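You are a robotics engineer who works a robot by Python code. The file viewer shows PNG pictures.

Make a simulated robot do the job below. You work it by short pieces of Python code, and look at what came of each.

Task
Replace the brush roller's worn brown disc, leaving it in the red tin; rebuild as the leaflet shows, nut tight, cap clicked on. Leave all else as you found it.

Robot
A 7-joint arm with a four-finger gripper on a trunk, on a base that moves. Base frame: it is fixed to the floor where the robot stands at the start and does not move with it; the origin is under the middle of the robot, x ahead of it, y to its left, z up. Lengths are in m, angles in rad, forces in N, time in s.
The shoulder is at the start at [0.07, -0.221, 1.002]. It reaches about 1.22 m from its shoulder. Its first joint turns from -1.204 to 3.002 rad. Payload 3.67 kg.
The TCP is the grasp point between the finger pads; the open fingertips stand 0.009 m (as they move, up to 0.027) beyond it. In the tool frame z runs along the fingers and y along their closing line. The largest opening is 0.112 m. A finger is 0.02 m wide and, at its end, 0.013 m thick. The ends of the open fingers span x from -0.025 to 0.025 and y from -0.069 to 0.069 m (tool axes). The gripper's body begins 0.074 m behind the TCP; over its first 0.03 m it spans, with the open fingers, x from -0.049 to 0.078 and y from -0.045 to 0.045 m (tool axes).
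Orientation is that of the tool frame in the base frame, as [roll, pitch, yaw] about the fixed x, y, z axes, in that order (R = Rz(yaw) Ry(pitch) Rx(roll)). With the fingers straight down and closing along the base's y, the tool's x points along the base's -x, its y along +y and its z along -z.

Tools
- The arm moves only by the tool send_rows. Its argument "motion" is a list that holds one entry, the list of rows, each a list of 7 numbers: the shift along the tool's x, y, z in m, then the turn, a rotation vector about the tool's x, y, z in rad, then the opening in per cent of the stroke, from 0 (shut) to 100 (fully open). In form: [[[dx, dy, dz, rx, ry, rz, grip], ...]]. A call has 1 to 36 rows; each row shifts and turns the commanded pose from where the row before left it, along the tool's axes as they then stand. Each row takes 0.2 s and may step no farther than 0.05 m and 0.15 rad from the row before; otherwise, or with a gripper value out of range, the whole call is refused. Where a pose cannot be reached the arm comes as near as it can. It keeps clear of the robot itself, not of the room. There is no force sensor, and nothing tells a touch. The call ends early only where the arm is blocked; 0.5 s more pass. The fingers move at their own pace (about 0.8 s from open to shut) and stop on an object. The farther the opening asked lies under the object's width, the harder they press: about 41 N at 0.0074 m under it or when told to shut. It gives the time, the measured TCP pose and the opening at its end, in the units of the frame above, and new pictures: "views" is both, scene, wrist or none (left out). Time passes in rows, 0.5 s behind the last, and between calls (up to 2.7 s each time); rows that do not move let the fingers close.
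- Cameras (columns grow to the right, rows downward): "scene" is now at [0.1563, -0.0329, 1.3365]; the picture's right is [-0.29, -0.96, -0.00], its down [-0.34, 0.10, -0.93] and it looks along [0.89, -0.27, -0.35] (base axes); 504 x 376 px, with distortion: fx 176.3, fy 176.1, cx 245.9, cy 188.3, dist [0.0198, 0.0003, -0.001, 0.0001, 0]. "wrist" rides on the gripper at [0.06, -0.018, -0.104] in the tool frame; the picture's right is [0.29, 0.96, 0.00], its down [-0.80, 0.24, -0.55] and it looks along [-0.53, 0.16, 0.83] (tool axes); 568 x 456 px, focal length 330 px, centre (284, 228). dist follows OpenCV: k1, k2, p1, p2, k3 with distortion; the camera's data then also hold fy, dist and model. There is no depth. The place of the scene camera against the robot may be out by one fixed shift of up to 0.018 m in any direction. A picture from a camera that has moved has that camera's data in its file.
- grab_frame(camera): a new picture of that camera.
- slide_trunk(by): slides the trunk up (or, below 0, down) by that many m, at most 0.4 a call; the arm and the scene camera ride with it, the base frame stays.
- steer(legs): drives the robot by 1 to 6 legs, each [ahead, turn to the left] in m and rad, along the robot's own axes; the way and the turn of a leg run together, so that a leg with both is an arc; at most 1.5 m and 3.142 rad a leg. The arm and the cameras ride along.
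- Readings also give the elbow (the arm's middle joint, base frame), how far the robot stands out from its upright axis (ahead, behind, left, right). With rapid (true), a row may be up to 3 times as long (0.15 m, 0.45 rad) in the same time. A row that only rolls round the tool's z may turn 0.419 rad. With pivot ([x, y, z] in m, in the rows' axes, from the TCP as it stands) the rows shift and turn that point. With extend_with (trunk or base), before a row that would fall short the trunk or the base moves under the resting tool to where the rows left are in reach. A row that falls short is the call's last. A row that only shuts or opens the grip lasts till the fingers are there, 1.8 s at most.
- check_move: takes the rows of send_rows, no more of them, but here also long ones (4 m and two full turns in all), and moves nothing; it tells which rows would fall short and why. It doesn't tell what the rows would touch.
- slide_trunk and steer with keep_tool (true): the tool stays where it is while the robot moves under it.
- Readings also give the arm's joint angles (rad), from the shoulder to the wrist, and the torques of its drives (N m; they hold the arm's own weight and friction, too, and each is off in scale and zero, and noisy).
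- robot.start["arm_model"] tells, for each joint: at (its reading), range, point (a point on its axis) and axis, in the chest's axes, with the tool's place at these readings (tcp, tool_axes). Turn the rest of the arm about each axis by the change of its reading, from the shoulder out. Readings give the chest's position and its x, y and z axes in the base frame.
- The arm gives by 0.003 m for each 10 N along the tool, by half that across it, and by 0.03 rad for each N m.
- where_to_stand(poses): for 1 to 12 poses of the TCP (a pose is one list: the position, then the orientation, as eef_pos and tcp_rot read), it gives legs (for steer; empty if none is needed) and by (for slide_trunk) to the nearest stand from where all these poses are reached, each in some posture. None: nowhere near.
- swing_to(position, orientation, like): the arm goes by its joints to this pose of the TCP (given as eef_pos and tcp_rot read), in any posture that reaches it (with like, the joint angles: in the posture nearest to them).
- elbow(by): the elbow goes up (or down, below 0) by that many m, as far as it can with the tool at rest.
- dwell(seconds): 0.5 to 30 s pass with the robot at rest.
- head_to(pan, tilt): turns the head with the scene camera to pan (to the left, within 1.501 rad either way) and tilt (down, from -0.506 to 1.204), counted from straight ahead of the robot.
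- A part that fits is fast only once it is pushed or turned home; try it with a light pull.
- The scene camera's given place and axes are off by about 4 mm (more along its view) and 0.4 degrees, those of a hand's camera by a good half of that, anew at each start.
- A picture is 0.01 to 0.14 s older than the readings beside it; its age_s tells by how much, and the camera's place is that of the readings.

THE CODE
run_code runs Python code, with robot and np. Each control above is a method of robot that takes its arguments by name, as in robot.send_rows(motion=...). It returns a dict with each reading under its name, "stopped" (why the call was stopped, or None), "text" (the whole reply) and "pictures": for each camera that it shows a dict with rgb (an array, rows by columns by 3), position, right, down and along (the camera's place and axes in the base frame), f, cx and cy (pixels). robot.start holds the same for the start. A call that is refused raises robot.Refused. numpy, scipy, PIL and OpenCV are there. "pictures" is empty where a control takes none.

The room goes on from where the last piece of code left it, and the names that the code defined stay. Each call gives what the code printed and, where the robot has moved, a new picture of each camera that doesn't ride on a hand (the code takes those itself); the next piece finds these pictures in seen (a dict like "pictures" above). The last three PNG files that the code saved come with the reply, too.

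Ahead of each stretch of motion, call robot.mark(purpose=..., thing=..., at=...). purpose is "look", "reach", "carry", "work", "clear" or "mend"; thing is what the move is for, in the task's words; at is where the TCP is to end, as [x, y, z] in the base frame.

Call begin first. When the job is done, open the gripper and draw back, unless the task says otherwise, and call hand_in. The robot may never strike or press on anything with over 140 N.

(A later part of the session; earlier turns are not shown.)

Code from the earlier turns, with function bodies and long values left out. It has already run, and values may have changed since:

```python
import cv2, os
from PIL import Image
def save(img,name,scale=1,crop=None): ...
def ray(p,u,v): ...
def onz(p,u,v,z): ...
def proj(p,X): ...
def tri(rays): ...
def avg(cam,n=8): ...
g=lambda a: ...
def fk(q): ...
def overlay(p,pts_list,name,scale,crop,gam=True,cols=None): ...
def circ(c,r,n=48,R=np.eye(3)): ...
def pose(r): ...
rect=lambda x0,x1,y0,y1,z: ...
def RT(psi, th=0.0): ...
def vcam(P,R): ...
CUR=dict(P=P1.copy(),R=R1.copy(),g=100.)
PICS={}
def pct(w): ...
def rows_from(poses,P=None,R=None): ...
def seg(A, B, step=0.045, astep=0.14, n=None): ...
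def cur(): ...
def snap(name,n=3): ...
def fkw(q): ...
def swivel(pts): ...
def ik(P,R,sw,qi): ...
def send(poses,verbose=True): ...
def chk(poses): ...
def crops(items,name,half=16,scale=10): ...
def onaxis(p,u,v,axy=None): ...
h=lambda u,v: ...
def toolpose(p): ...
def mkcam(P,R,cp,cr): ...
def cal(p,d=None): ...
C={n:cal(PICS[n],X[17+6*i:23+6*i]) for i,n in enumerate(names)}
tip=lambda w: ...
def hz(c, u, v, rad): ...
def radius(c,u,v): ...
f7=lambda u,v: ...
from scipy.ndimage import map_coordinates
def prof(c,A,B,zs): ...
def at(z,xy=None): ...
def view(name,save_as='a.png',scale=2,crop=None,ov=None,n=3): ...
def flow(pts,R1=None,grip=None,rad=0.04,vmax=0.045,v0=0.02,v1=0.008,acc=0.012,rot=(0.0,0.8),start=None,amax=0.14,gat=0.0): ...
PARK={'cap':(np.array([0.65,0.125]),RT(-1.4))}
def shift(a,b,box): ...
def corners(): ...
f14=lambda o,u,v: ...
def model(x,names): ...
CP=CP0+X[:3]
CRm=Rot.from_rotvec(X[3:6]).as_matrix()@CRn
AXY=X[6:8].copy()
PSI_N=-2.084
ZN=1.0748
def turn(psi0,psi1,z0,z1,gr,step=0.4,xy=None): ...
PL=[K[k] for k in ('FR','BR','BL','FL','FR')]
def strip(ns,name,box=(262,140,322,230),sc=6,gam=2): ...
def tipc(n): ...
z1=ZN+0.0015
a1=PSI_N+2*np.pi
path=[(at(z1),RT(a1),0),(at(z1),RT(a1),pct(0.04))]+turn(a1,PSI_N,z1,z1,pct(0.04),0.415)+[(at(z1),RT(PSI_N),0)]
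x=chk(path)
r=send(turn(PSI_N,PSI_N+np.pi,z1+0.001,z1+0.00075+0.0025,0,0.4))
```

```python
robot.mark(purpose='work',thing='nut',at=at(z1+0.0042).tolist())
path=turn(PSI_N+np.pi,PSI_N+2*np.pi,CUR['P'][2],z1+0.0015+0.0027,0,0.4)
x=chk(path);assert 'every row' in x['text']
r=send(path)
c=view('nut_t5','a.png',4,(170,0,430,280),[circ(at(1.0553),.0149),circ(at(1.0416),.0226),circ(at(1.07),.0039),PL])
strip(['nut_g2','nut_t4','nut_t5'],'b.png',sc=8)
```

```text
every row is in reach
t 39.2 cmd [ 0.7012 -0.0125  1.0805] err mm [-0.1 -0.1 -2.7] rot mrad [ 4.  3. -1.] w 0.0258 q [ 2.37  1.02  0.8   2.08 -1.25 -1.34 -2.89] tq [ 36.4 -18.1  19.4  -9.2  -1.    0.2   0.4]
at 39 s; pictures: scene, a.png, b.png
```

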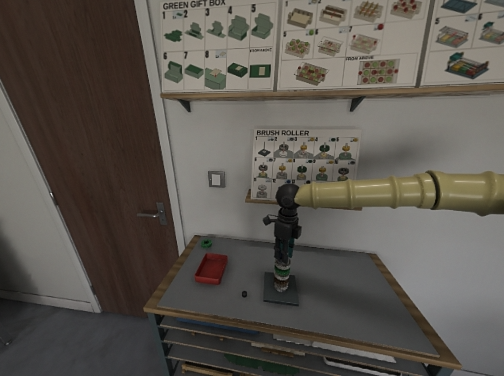

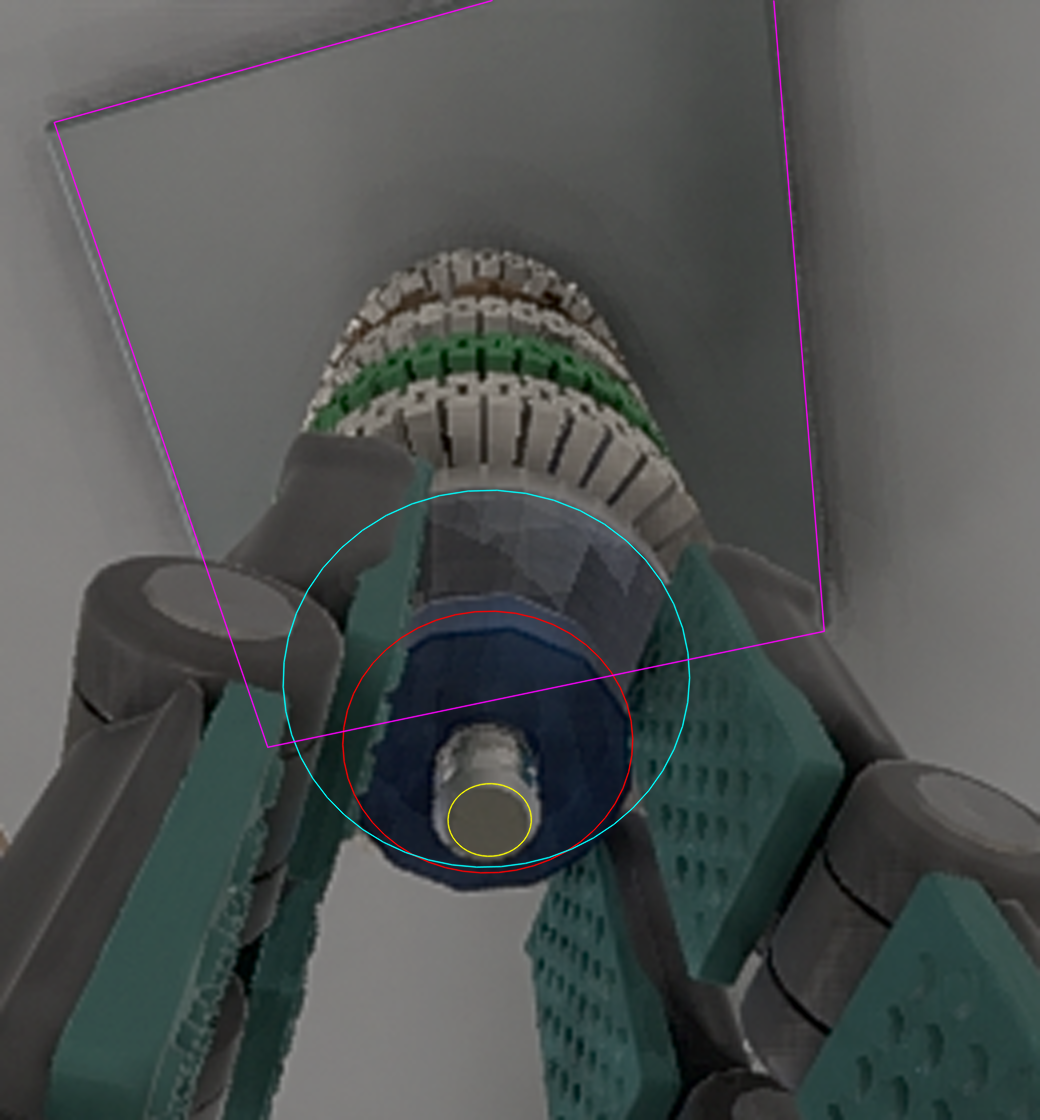

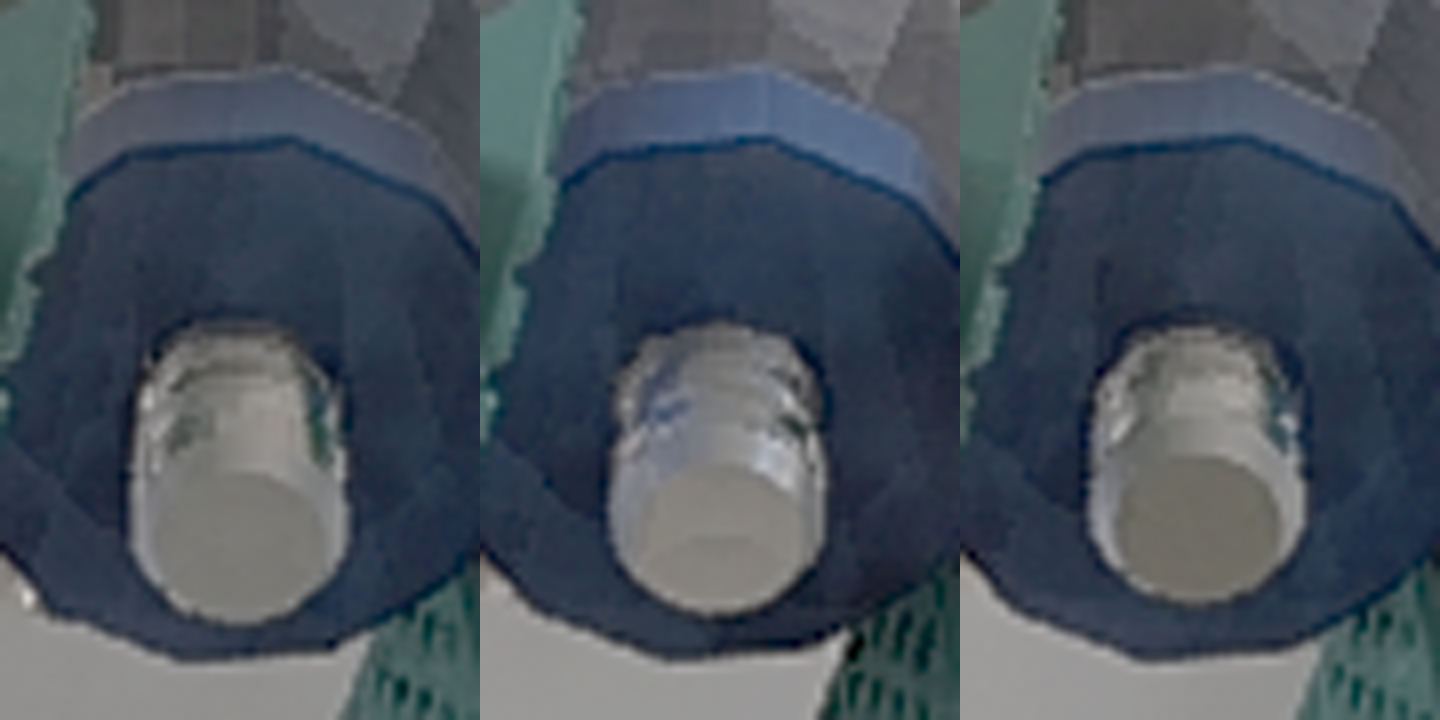

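```python
def rewind(z1):
    a1=PSI_N+2*np.pi
    path=[(at(z1),RT(a1),0),(at(z1),RT(a1),pct(0.04))]+turn(a1,PSI_N,z1,z1,pct(0.04),0.415)+[(at(z1),RT(PSI_N),0)]
    x=chk(path);assert 'every row' in x['text']
    return send(path)
z1=ZN+0.003
robot.mark(purpose='work',thing='nut',at=at(z1+0.0035).tolist())
r=rewind(z1);c=view('nut_g3')
r=send(turn(PSI_N,PSI_N+np.pi,z1+0.001,z1+0.00075+0.0027,0,0.4))
c=view('nut_t6','a.png',4,(170,0,430,280),[circ(at(1.0553),.0149),circ(at(1.0416),.0226),circ(at(1.07),.0039),PL])
strip(['nut_t5','nut_g3','nut_t6'],'b.png',sc=8)
```

```text
every row is in reach
t 44.2 cmd [ 0.7012 -0.0125  1.0778] err mm [ 0.5 -0.6 -0.7] rot mrad [ 5. -3. -2.] w 0.0264 q [ 2.74  0.2  -0.06  2.08 -0.26 -0.66  2.6 ] tq [ 32.2  -8.8   3.  -13.2  -0.    0.3   0.4]
t 46.3 cmd [ 0.7012 -0.0125  1.0812] err mm [-0.5 -2.2 -4.3] rot mrad [-4.  3.  1.] w 0.0261 q [ 2.61  0.81  0.44  2.08 -1.07 -1.1   0.14] tq [ 36.4 -18.7  17.5 -12.2  -0.4   1.2   0.3]
at 46 s; pictures: scene, a.png, b.png
```

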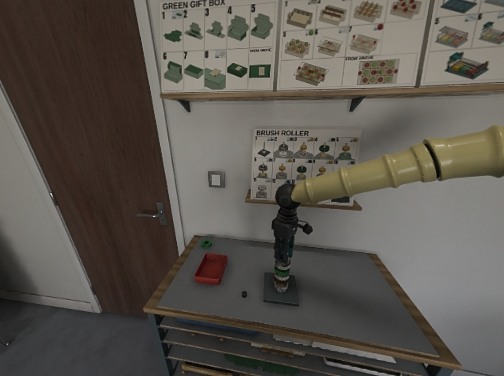

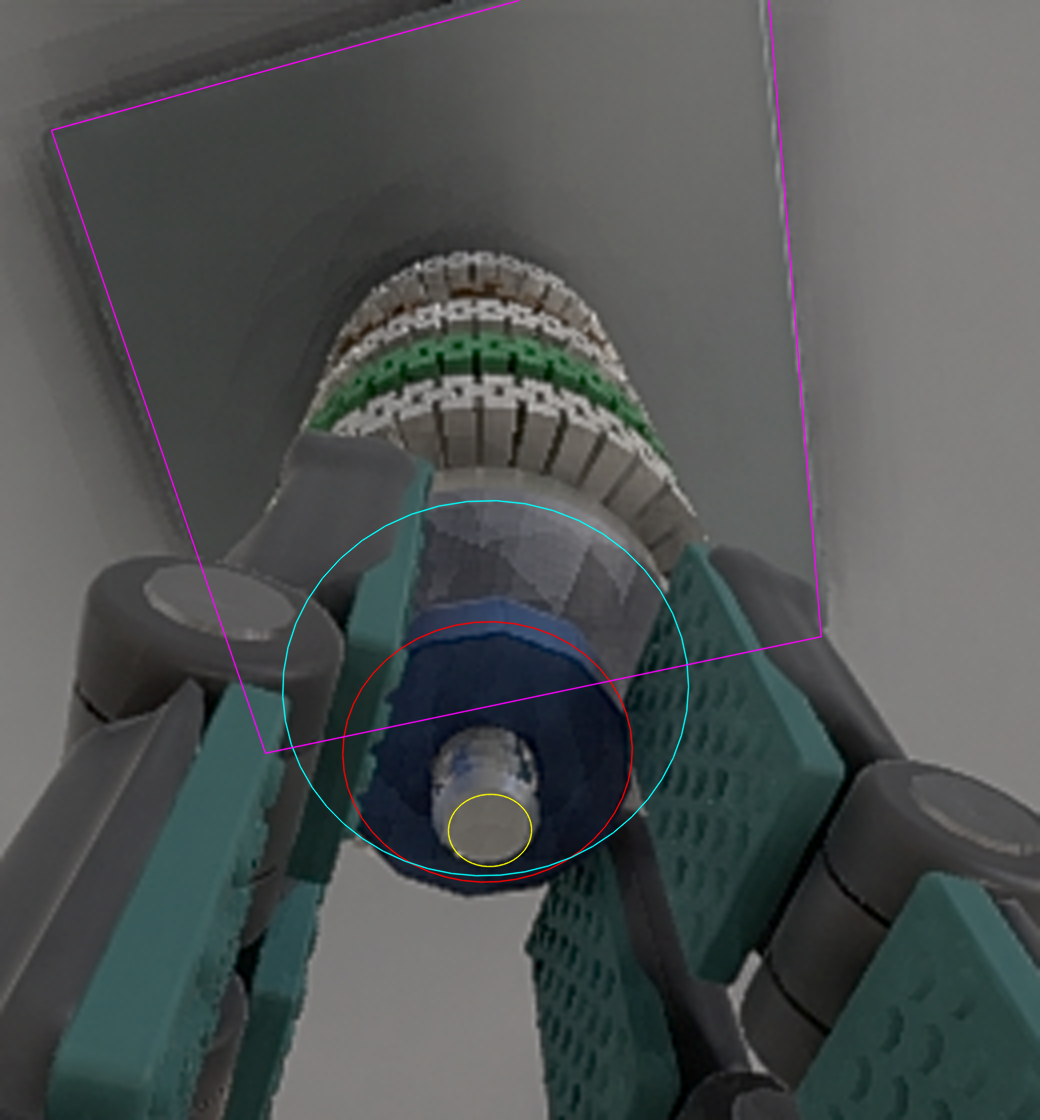

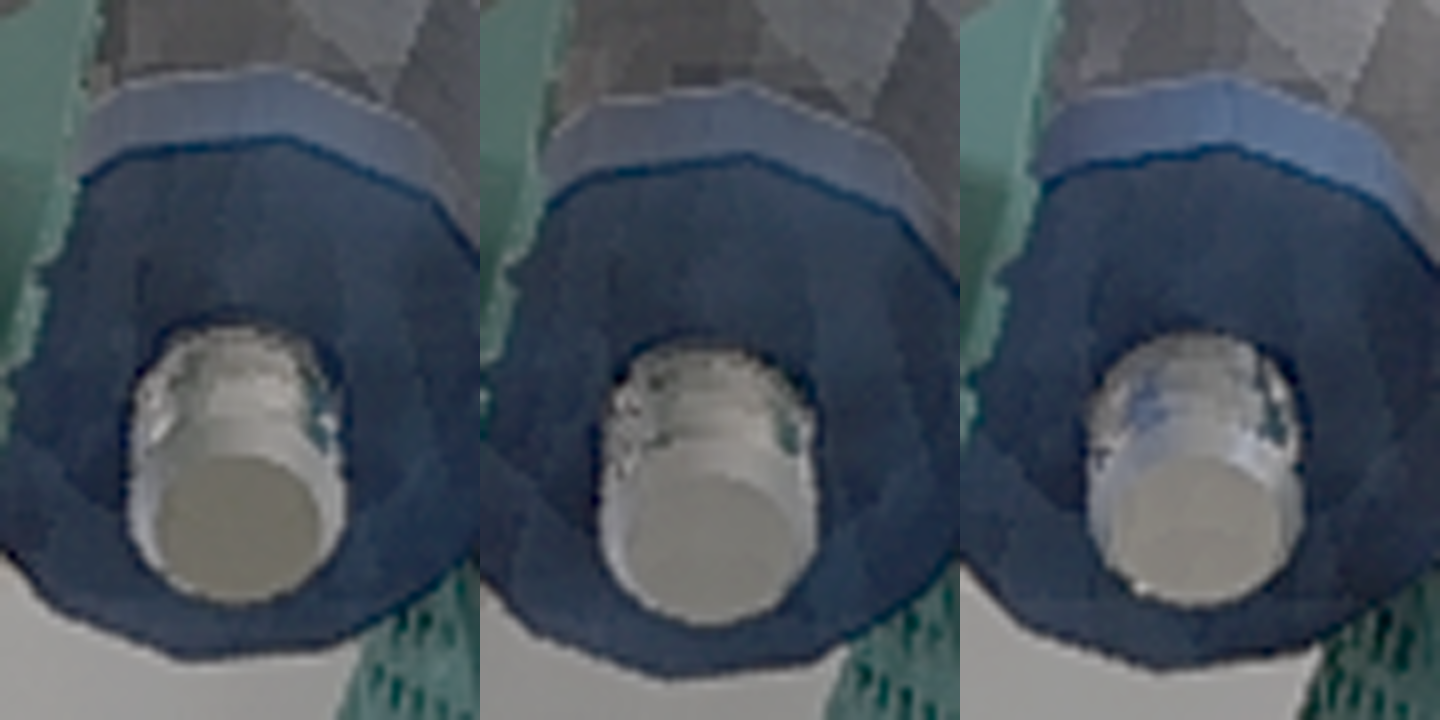

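```python
robot.mark(purpose='work',thing='nut',at=at(1.0814).tolist())
path=turn(PSI_N+np.pi,PSI_N+2*np.pi,CUR['P'][2],1.0814,0,0.4)
x=chk(path);assert 'every row' in x['text']
r=send(path)
c=view('nut_t7','a.png',4,(170,0,430,280),[circ(at(1.0553),.0149),circ(at(1.0416),.0226),circ(at(1.07),.0039),PL])
strip(['nut_t5','nut_t6','nut_t7'],'b.png',sc=8)
```

```text
every row is in reach
t 48.4 cmd [ 0.7012 -0.0125  1.0814] err mm [ 0.  -0.3 -2.6] rot mrad [ 2.  1. -4.] w 0.0261 q [ 2.37  1.02  0.81  2.08 -1.25 -1.35 -2.88] tq [ 36.7 -16.5  18.2  -8.6  -1.1  -0.2   0.2]
at 48 s; pictures: scene, a.png, b.png
```

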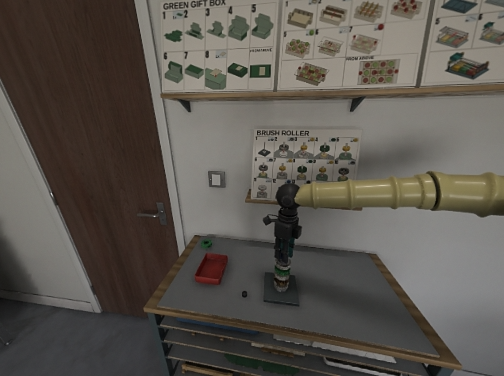

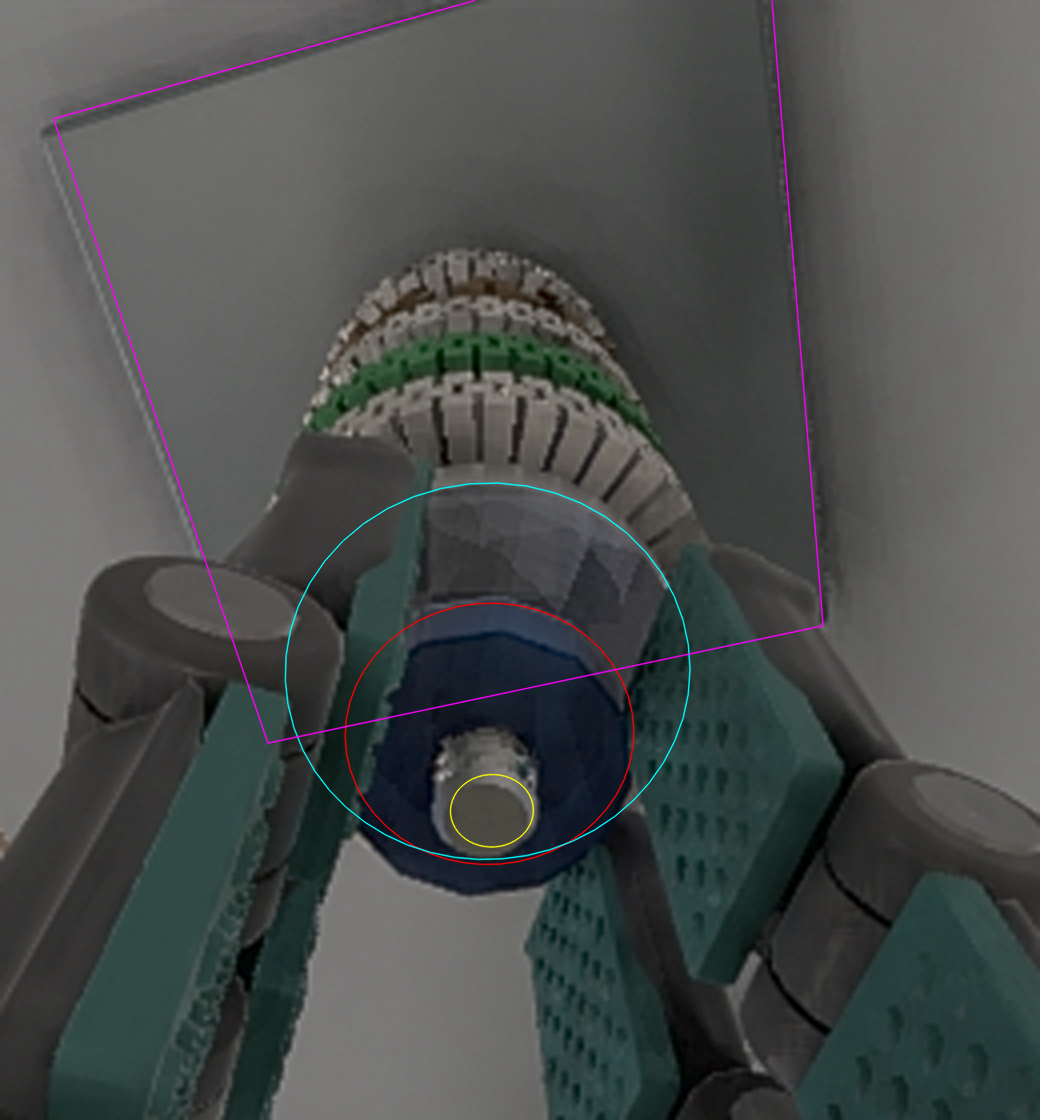

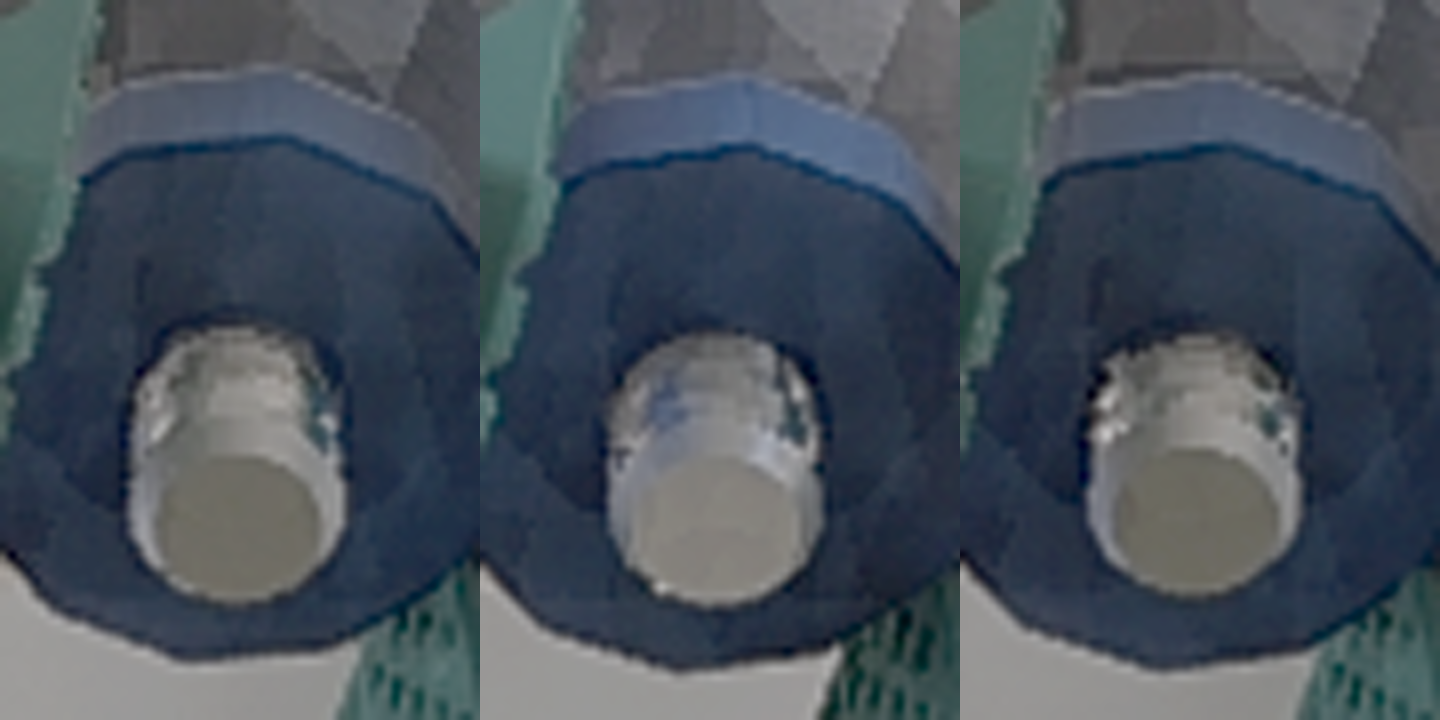

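```python
def rewind(z1):
    a1=PSI_N+2*np.pi
    path=[(at(z1),RT(a1),0),(at(z1),RT(a1),pct(0.04))]+turn(a1,PSI_N,z1,z1,pct(0.04),0.415)+[(at(z1),RT(PSI_N),pct(0.04)),(at(z1),RT(PSI_N),0)]
    x=robot.check_move(motion=[rows_from(path)]);assert 'every row' in x['text']
    return send(path)
NT=3
def stroke_off():
    global NT,r
    z1=ZN+0.0015*NT+0.0005
    robot.mark(purpose='work',thing='nut',at=at(z1+0.0035).tolist())
    r=rewind(z1);view('ng%d'%(NT+1))
    r=send(turn(PSI_N,PSI_N+2*np.pi,z1+0.0005,z1+0.0015+0.002,0,0.4));NT+=1
    view('nt%d'%NT,'a.png',4,(170,0,430,280),[circ(at(1.0553),.0149),circ(at(1.0416),.0226),circ(at(1.07),.0039),PL])
    strip(['nut_t7','ng%d'%NT,'nt%d'%NT],'b.png',sc=8)
stroke_off()
```

```text
t 53.2 cmd [ 0.7012 -0.0125  1.0798] err mm [ 0.2  0.5 -1. ] rot mrad [-0.  2.  1.] w 0.0271 q [ 2.74  0.23 -0.04  2.07 -0.31 -0.68  2.64] tq [ 31.4  -8.9   3.2 -11.6   0.1   0.2   0.3]
t 56.8 cmd [ 0.7012 -0.0125  1.0833] err mm [-0.3 -1.6  0.1] rot mrad [ 4. -1.  2.] w 0.0259 q [ 2.36  1.03  0.82  2.07 -1.25 -1.36 -2.89] tq [ 31.1 -17.6  15.5  -6.3  -0.5  -0.1   0.3]
at 57 s; pictures: scene, a.png, b.png
```

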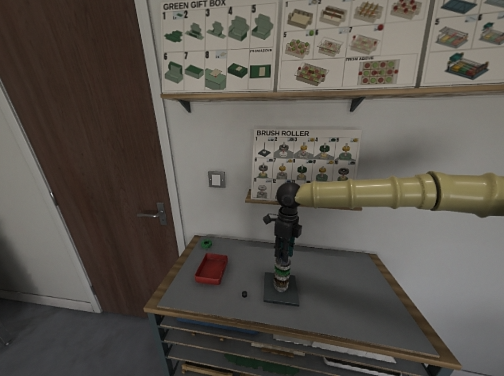

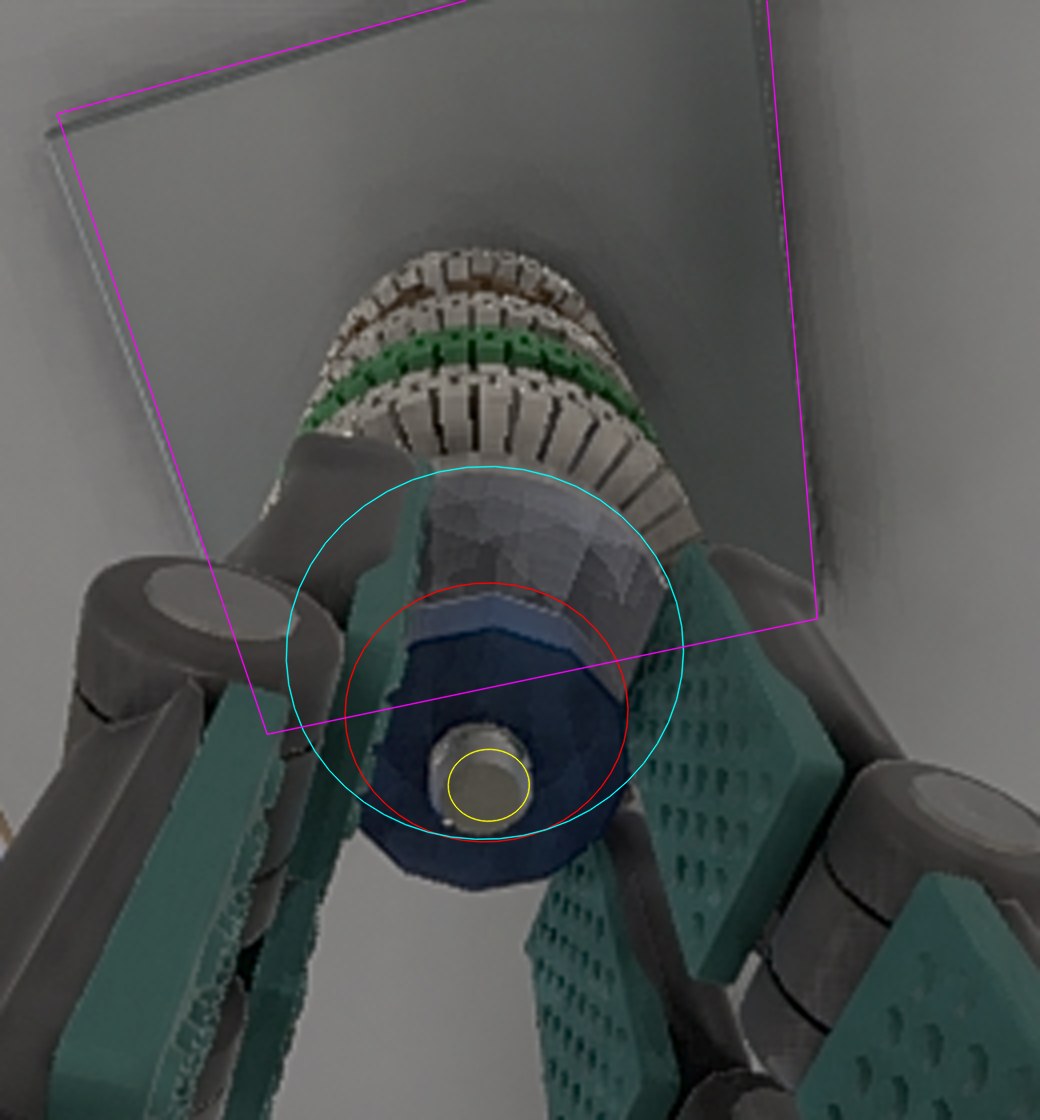

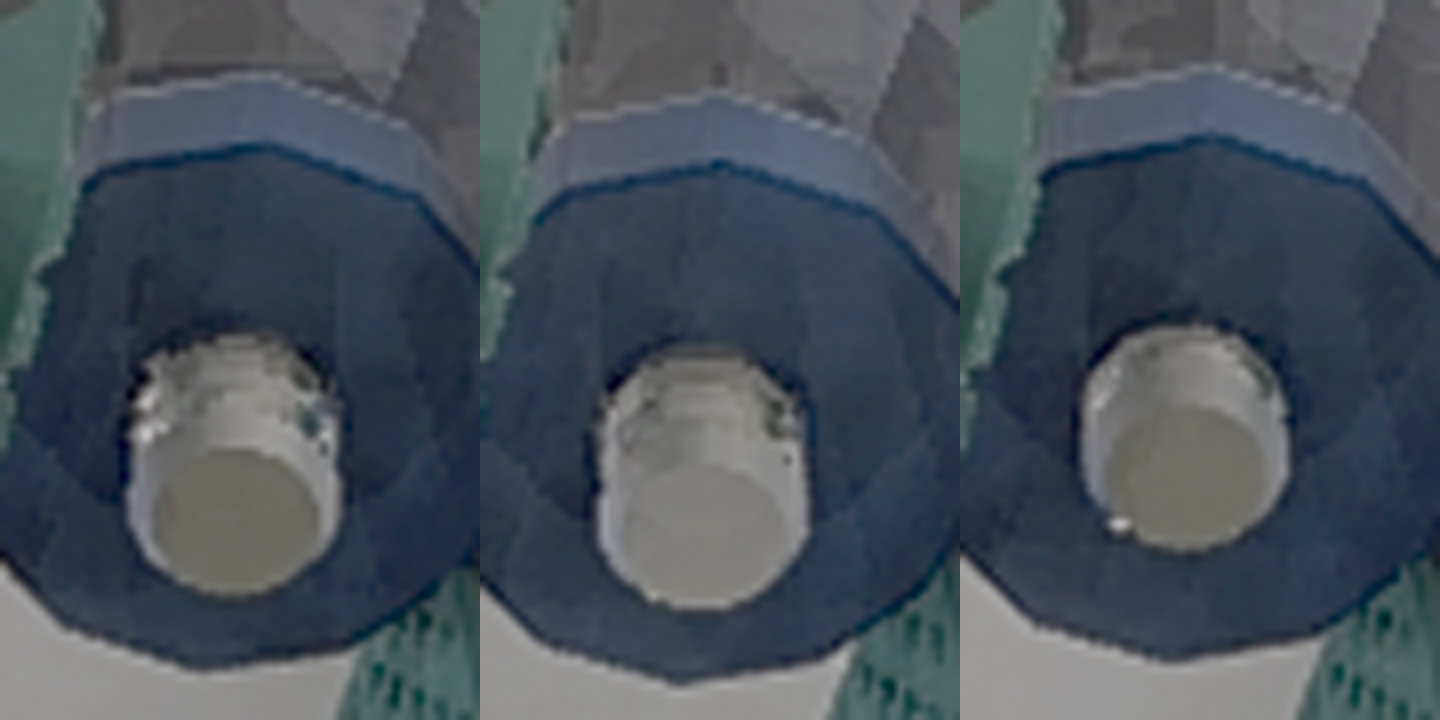

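```python
robot.mark(purpose='carry',thing='nut',at=[0.725,0.125,0.917])
path=flow([at(1.118),at(1.118,AXY+[0.008,0.04])],RT(3.85),rad=0.008,v0=0.006,acc=0.004,rot=(0.45,1.0),v1=0.02);print(len(path))
r=send(path)
c=view('nut_up','a.png',2,None,[circ(at(1.0416),.0226),circ(at(1.07),.0039),PL])
```

```text
6
t 59.0 cmd [0.7092 0.0275 1.118 ] err mm [-1.4  0.1 -0.1] rot mrad [2. 2. 2.] w 0.0259 q [ 2.39  0.92  0.83  2.01 -1.16 -1.35 -2.54] tq [ 34.1 -16.7  17.   -7.8   0.1   0.3   0.3]
at 59 s; pictures: scene, a.png
```

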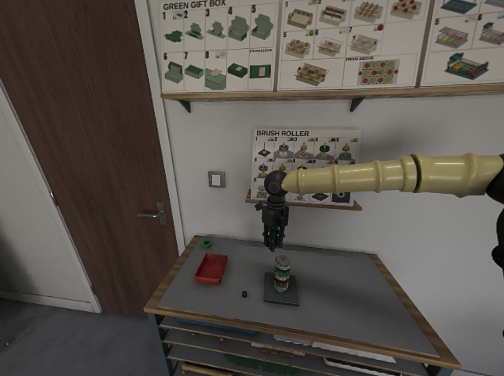

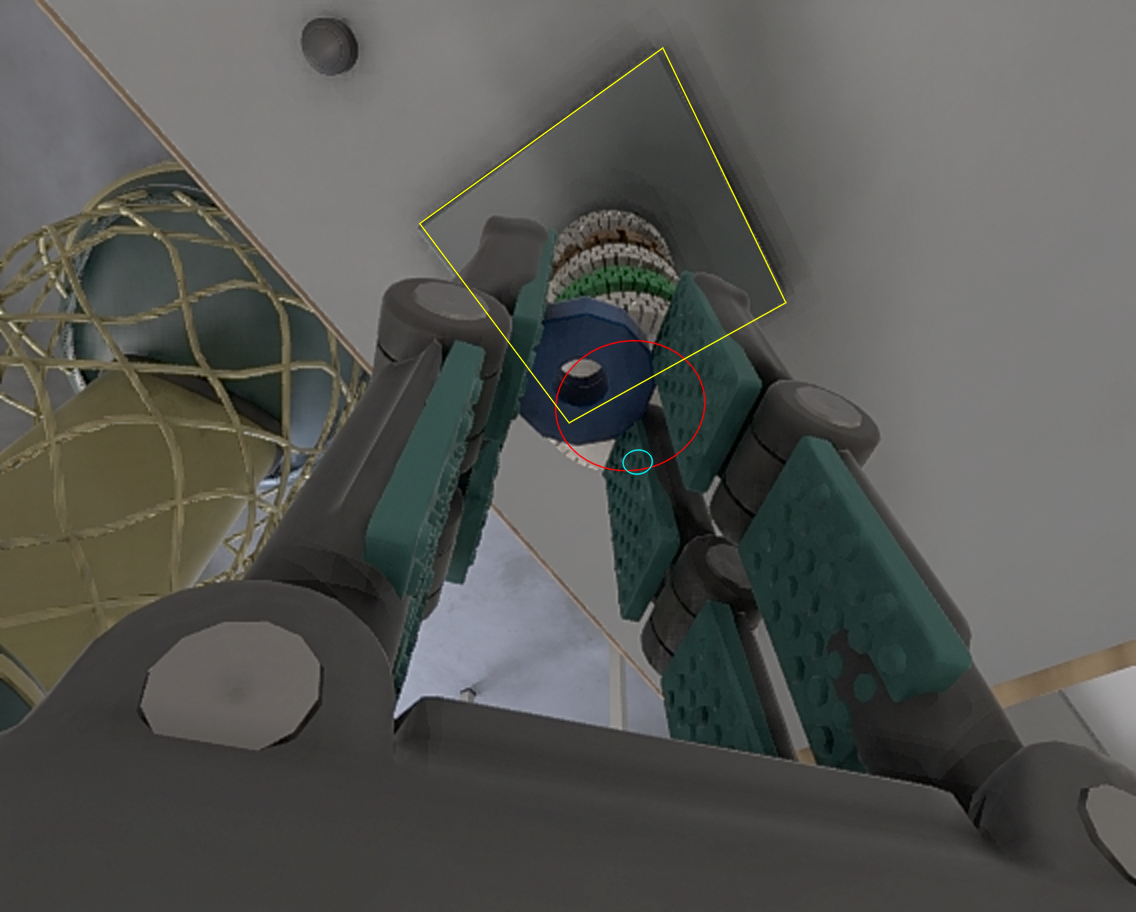

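```python
overlay(c,[PL],'a.png',5,(200,10,410,190))
P_,R_=c['P'],c['R']
cc=dict(c);cc['rgb']=g(c['rgb'])
zt_=P_[2]-0.0195
ctr=onz(c,582/2-.25,381/2-.25,zt_);print(R_.T@(ctr-P_))
overlay(cc,[circ(ctr,.0149),circ(ctr,.0055),circ(ctr-[0,0,.0086],.0055),circ(ctr-[0,0,.0137],.0055)],'b.png',12,(252,140,336,230))
```

```text
[ 0.0001 -0.0001  0.0195]
at 59 s; pictures: a.png, b.png
```

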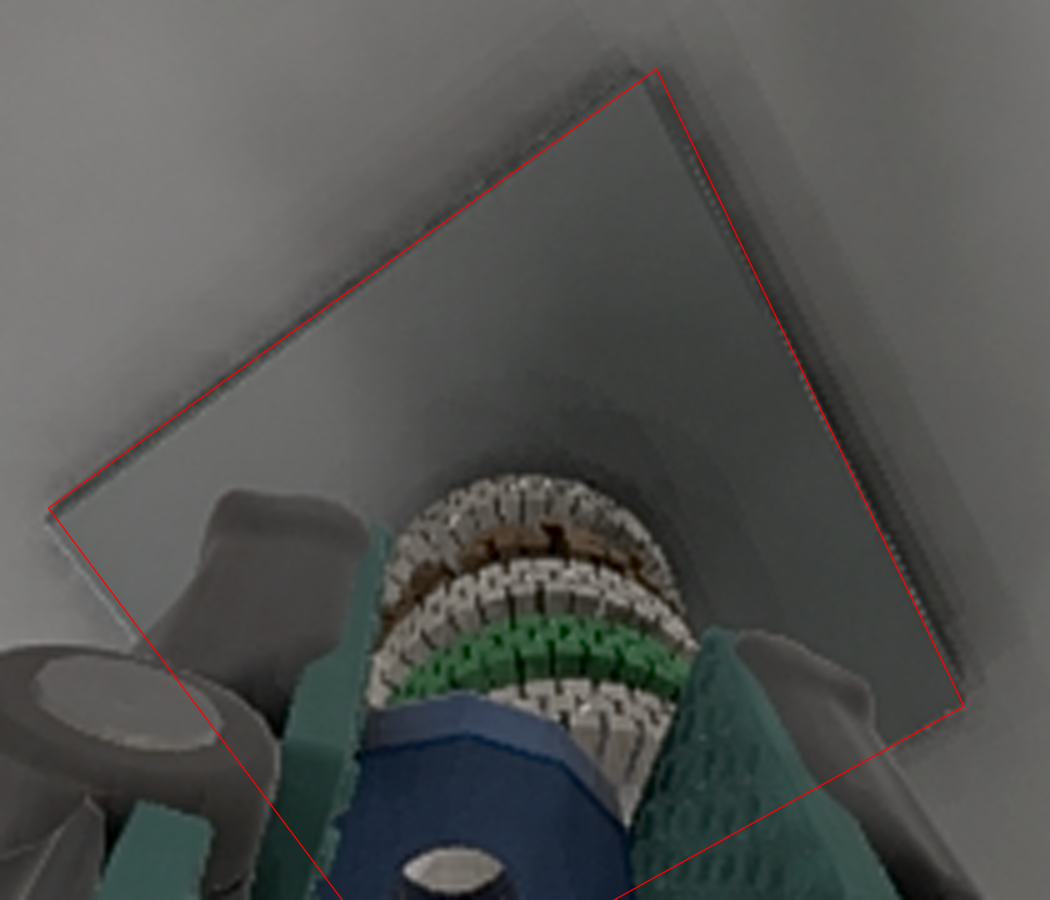

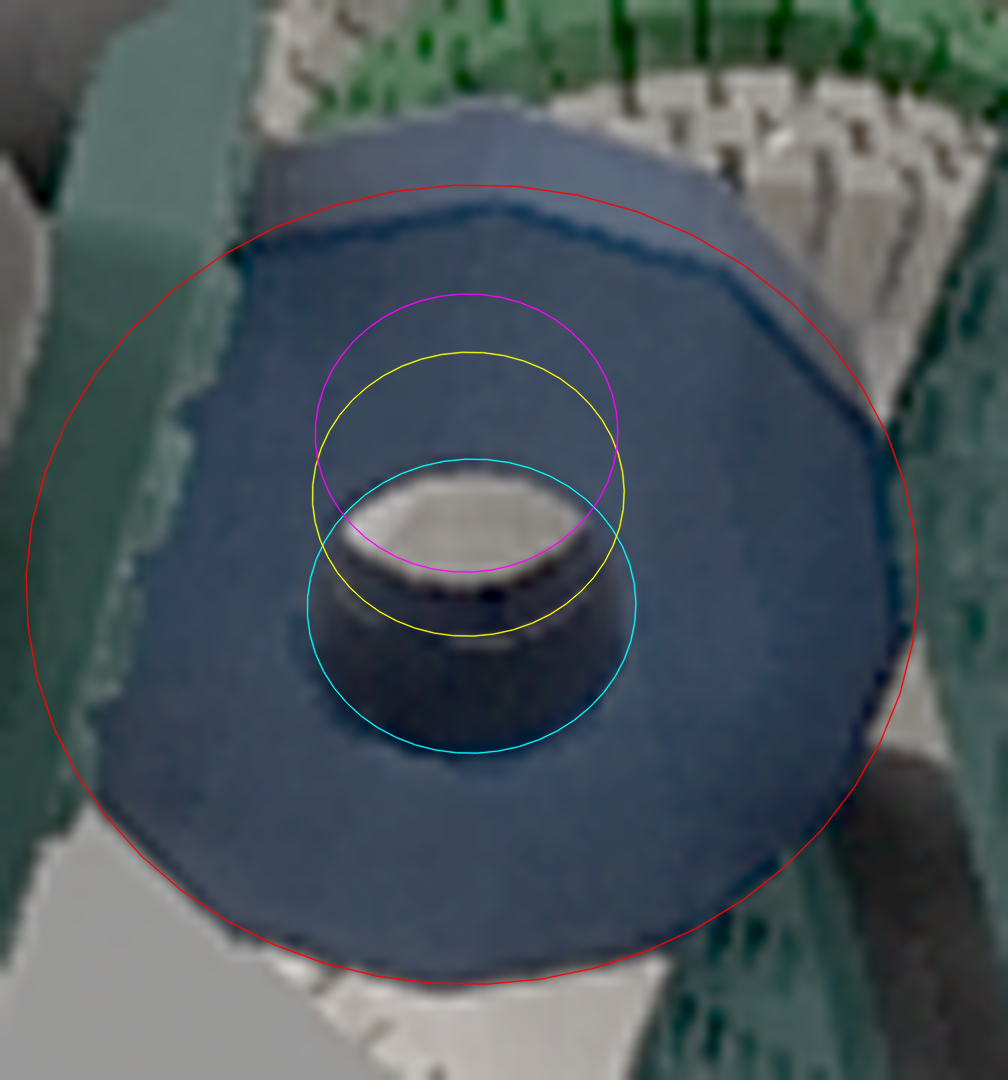

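```python
PARK['nut']=(np.array([0.725,0.125]),RT(2.75))
xy,Rp=PARK['nut']
path=flow([at(1.118,xy),at(0.9205,xy)],Rp,rad=0.05,v1=0.004);print(len(path));x=chk(path);assert 'every row' in x['text']
r=send(path)
c=view('nut_down','a.png',2)
```

```text
12
every row is in reach
t 61.7 cmd [0.725  0.125  0.9205] err mm [-0.9  0.8  0.9] rot mrad [-2. -0.  4.] w 0.0259 q [ 2.16  0.6   0.64  1.9  -1.22 -0.93 -1.35] tq [41.3 -7.7 12.1 -5.4  0.1  0.   0.3]
at 62 s; pictures: scene, a.png
```

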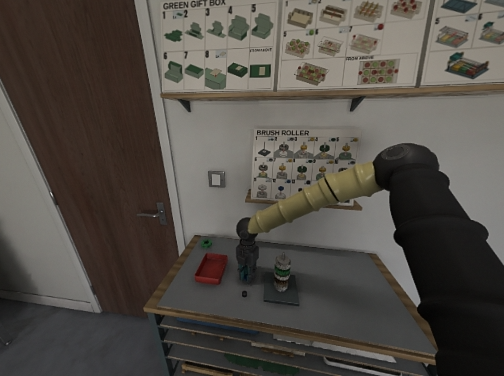

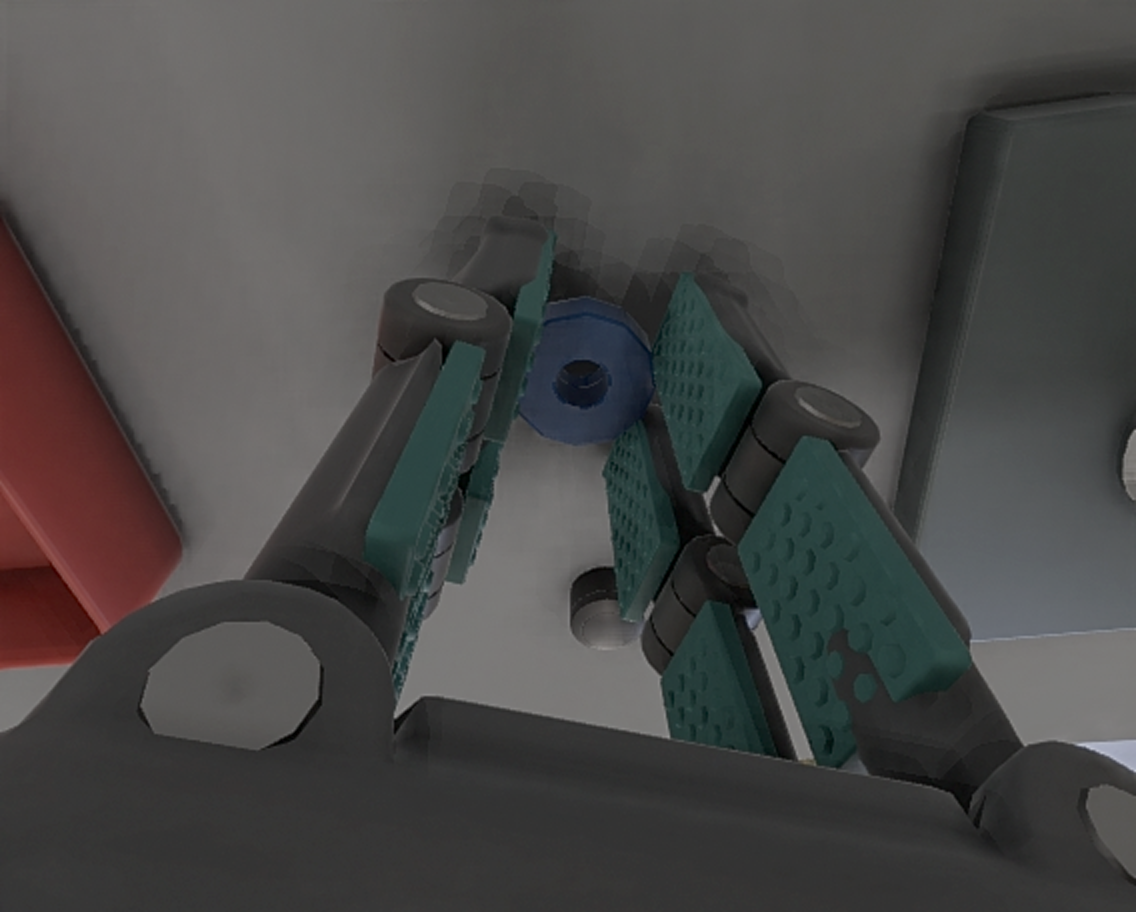

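```python
robot.mark(purpose='clear',thing='nut',at=at(0.96,xy).tolist())
r=send([(at(0.9205,xy),Rp,pct(0.044))])
c=view('nut_rel','b.png',4,(170,90,430,340))
PS=np.pi/2;Rw=RT(PS)
robot.mark(purpose='reach',thing='washer',at=at(1.115).tolist())
path=flow([at(1.125,xy),at(1.125),at(1.112)],Rw,grip=pct(0.075),gat=0.2,rad=[0.06,0.02],rot=(0.15,0.9));print(len(path));x=chk(path);assert 'every row' in x['text']
r=send(path)
c=view('wa_pre','a.png',5,(185,0,405,220),[circ(at(1.0416),.0226),circ(at(1.07),.0039),circ(at(1.031),.0288),PL])
```

```text
t 62.4 cmd [0.725  0.125  0.9205] err mm [-1.4 -0.1 -1.5] rot mrad [-1. -3.  4.] w 0.0436 q [ 2.16  0.6   0.64  1.91 -1.22 -0.92 -1.35] tq [43.5 -7.6 13.2 -5.7  0.   0.1  0.3]
13
every row is in reach
t 65.5 cmd [ 0.7012 -0.0125  1.112 ] err mm [-2.1 -0.7 -0.4] rot mrad [ 3. -1. -3.] w 0.0748 q [ 2.68  0.77  0.4   2.06 -0.99 -1.1  -0.42] tq [ 30.1 -18.7  13.1 -10.1   0.    0.    0.4]
at 65 s; pictures: scene, b.png, a.png
```

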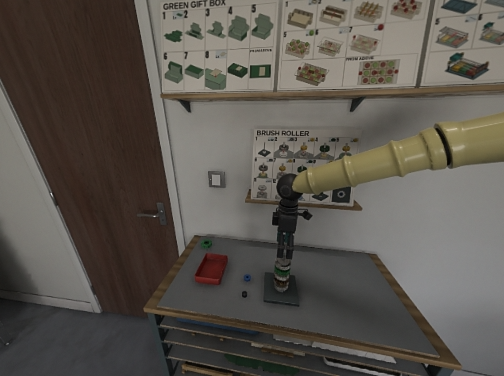

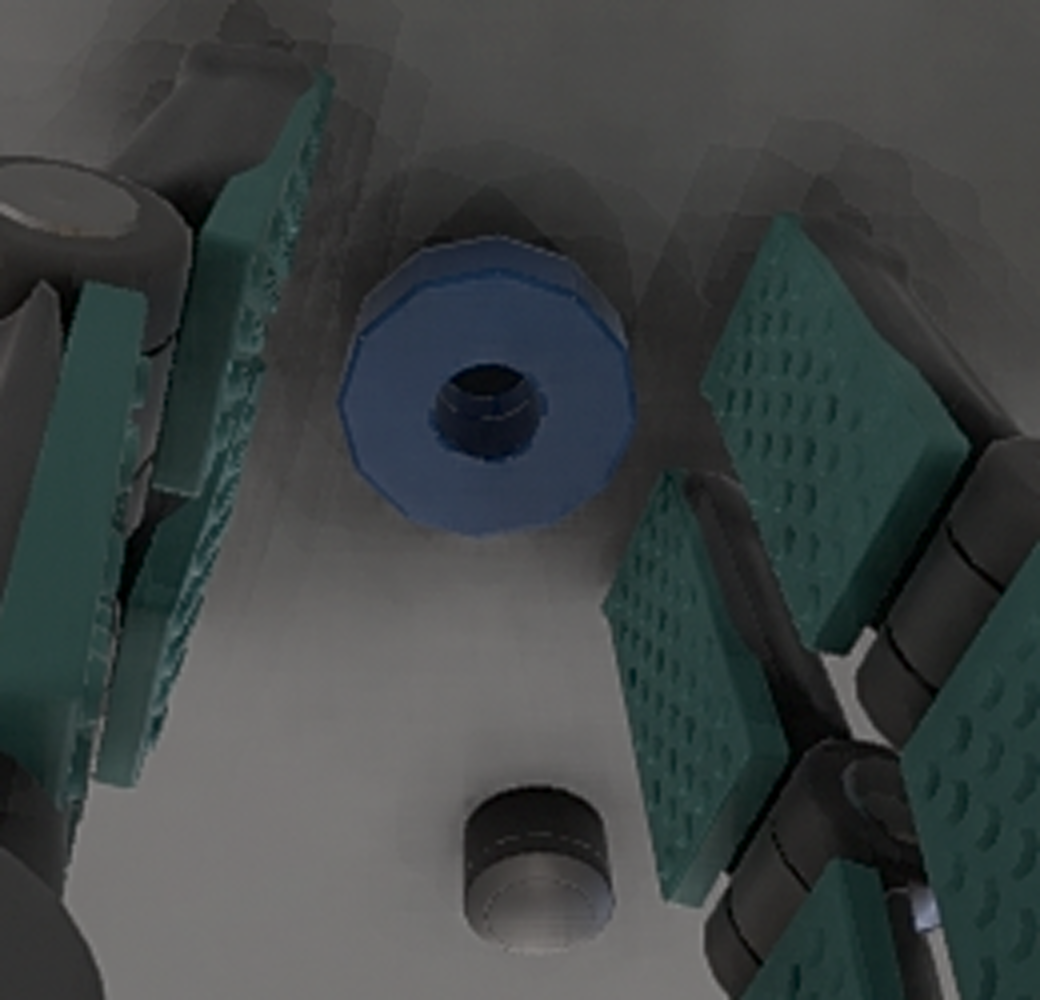

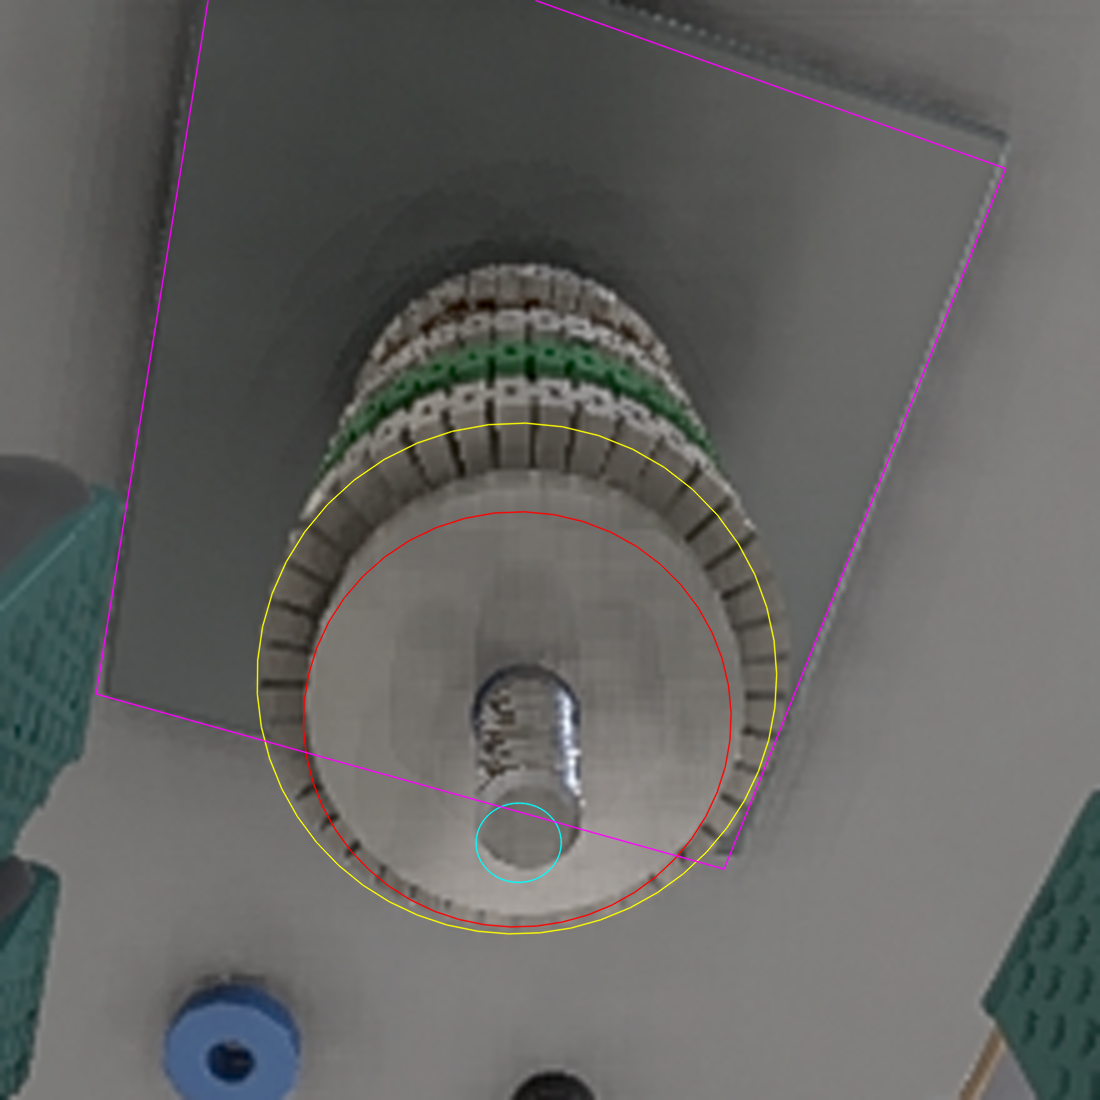

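```python
from scipy.optimize import minimize
from scipy.ndimage import gaussian_filter
def edge_score(c,im,ctr,rad,ang=None,R=np.eye(3),dr=0.7):
    t=np.linspace(0,2*np.pi,120,endpoint=False) if ang is None else ang
    U=np.stack([np.cos(t),np.sin(t),0*t],1)@R.T
    a=proj(c,ctr+U*rad);b=proj(c,ctr+U*(rad+1e-4));n=b-a;n/=np.linalg.norm(n,axis=1)[:,None]
    s=lambda q:np.stack([map_coordinates(im[...,k],[q[:,1],q[:,0]],order=1,mode='nearest') for k in range(3)],1)
    return np.mean(np.linalg.norm(s(a+dr*n)-s(a-dr*n),axis=1)**0.7)
def prep(c): return gaussian_filter(np.log(c['rgb'].astype(float)+8),(0.6,0.6,0))
def fitc(c,ctr,rads,span=0.003,ang=None,free_r=False):
    """rads: list of (radius, dz); the centre's x,y are searched"""
    im=prep(c);ctr=np.array(ctr,float)
    angs=ang if isinstance(ang,list) else [ang]*len(rads)
    f=lambda d:-sum(edge_score(c,im,ctr+[d[0],d[1],dz],rr+(d[2] if len(d)>2 else 0),a_) for (rr,dz),a_ in zip(rads,angs))
    gs=np.arange(-span,span+1e-9,0.0003);best=min(((f((a,b)),a,b) for a in gs for b in gs))
    x0=[best[1],best[2]]+([0.] if free_r else [])
    s=minimize(f,x0,method='Nelder-Mead',options=dict(initial_simplex=np.vstack([x0,x0+np.eye(len(x0))*2e-4]),xatol=1e-5,fatol=1e-6))
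    return ctr+[s.x[0],s.x[1],0],(s.x[2] if free_r else 0),-s.fun
def cmdcam(name,dz=0.0):
    """camera as if the hand stood exactly at its commanded pose"""
    p=PICS[name];P,R,_=p['cmd'];c=mkcam(P+[0,0,dz],R,CP,CRm);c['cx']-=.5;c['cy']-=.5;c['rgb']=p['rgb'];c['P']=P;c['R']=R;return c
c=cmdcam('wa_pre',-0.0003)
t0=onz(c,185+529/5-.5,828/5-.5,1.07);print(t0)
tp,dr,sc=fitc(c,t0,[(0.0039,0)],0.0009,free_r=True);print(tp,dr,sc)
wa,dw,sc=fitc(c,[tp[0],tp[1],1.0416],[(0.0226,0)],0.0015,free_r=True);print(wa,dw,sc)
ho,dh,sc=fitc(c,[tp[0],tp[1],1.0416],[(0.0056,0)],0.0012,ang=np.linspace(np.pi,2*np.pi,50)+.29,free_r=True);print(ho,dh,sc)
overlay(c,[circ(tp,.0039+dr),circ(wa,.0226+dw),circ(ho,.0056+dh)],'a.png',10,(240,85,340,195))
```

```text
[ 0.7016 -0.014   1.07  ]
[ 0.7014 -0.0141  1.07  ] 0.00037659809138148584 0.47740185570046706
[ 0.7019 -0.0146  1.0416] 0.00044575247614193187 0.584154331170209
[ 0.7022 -0.0147  1.0416] -0.00035775952357615577 0.8528539481492866
at 65 s; pictures: a.png
```

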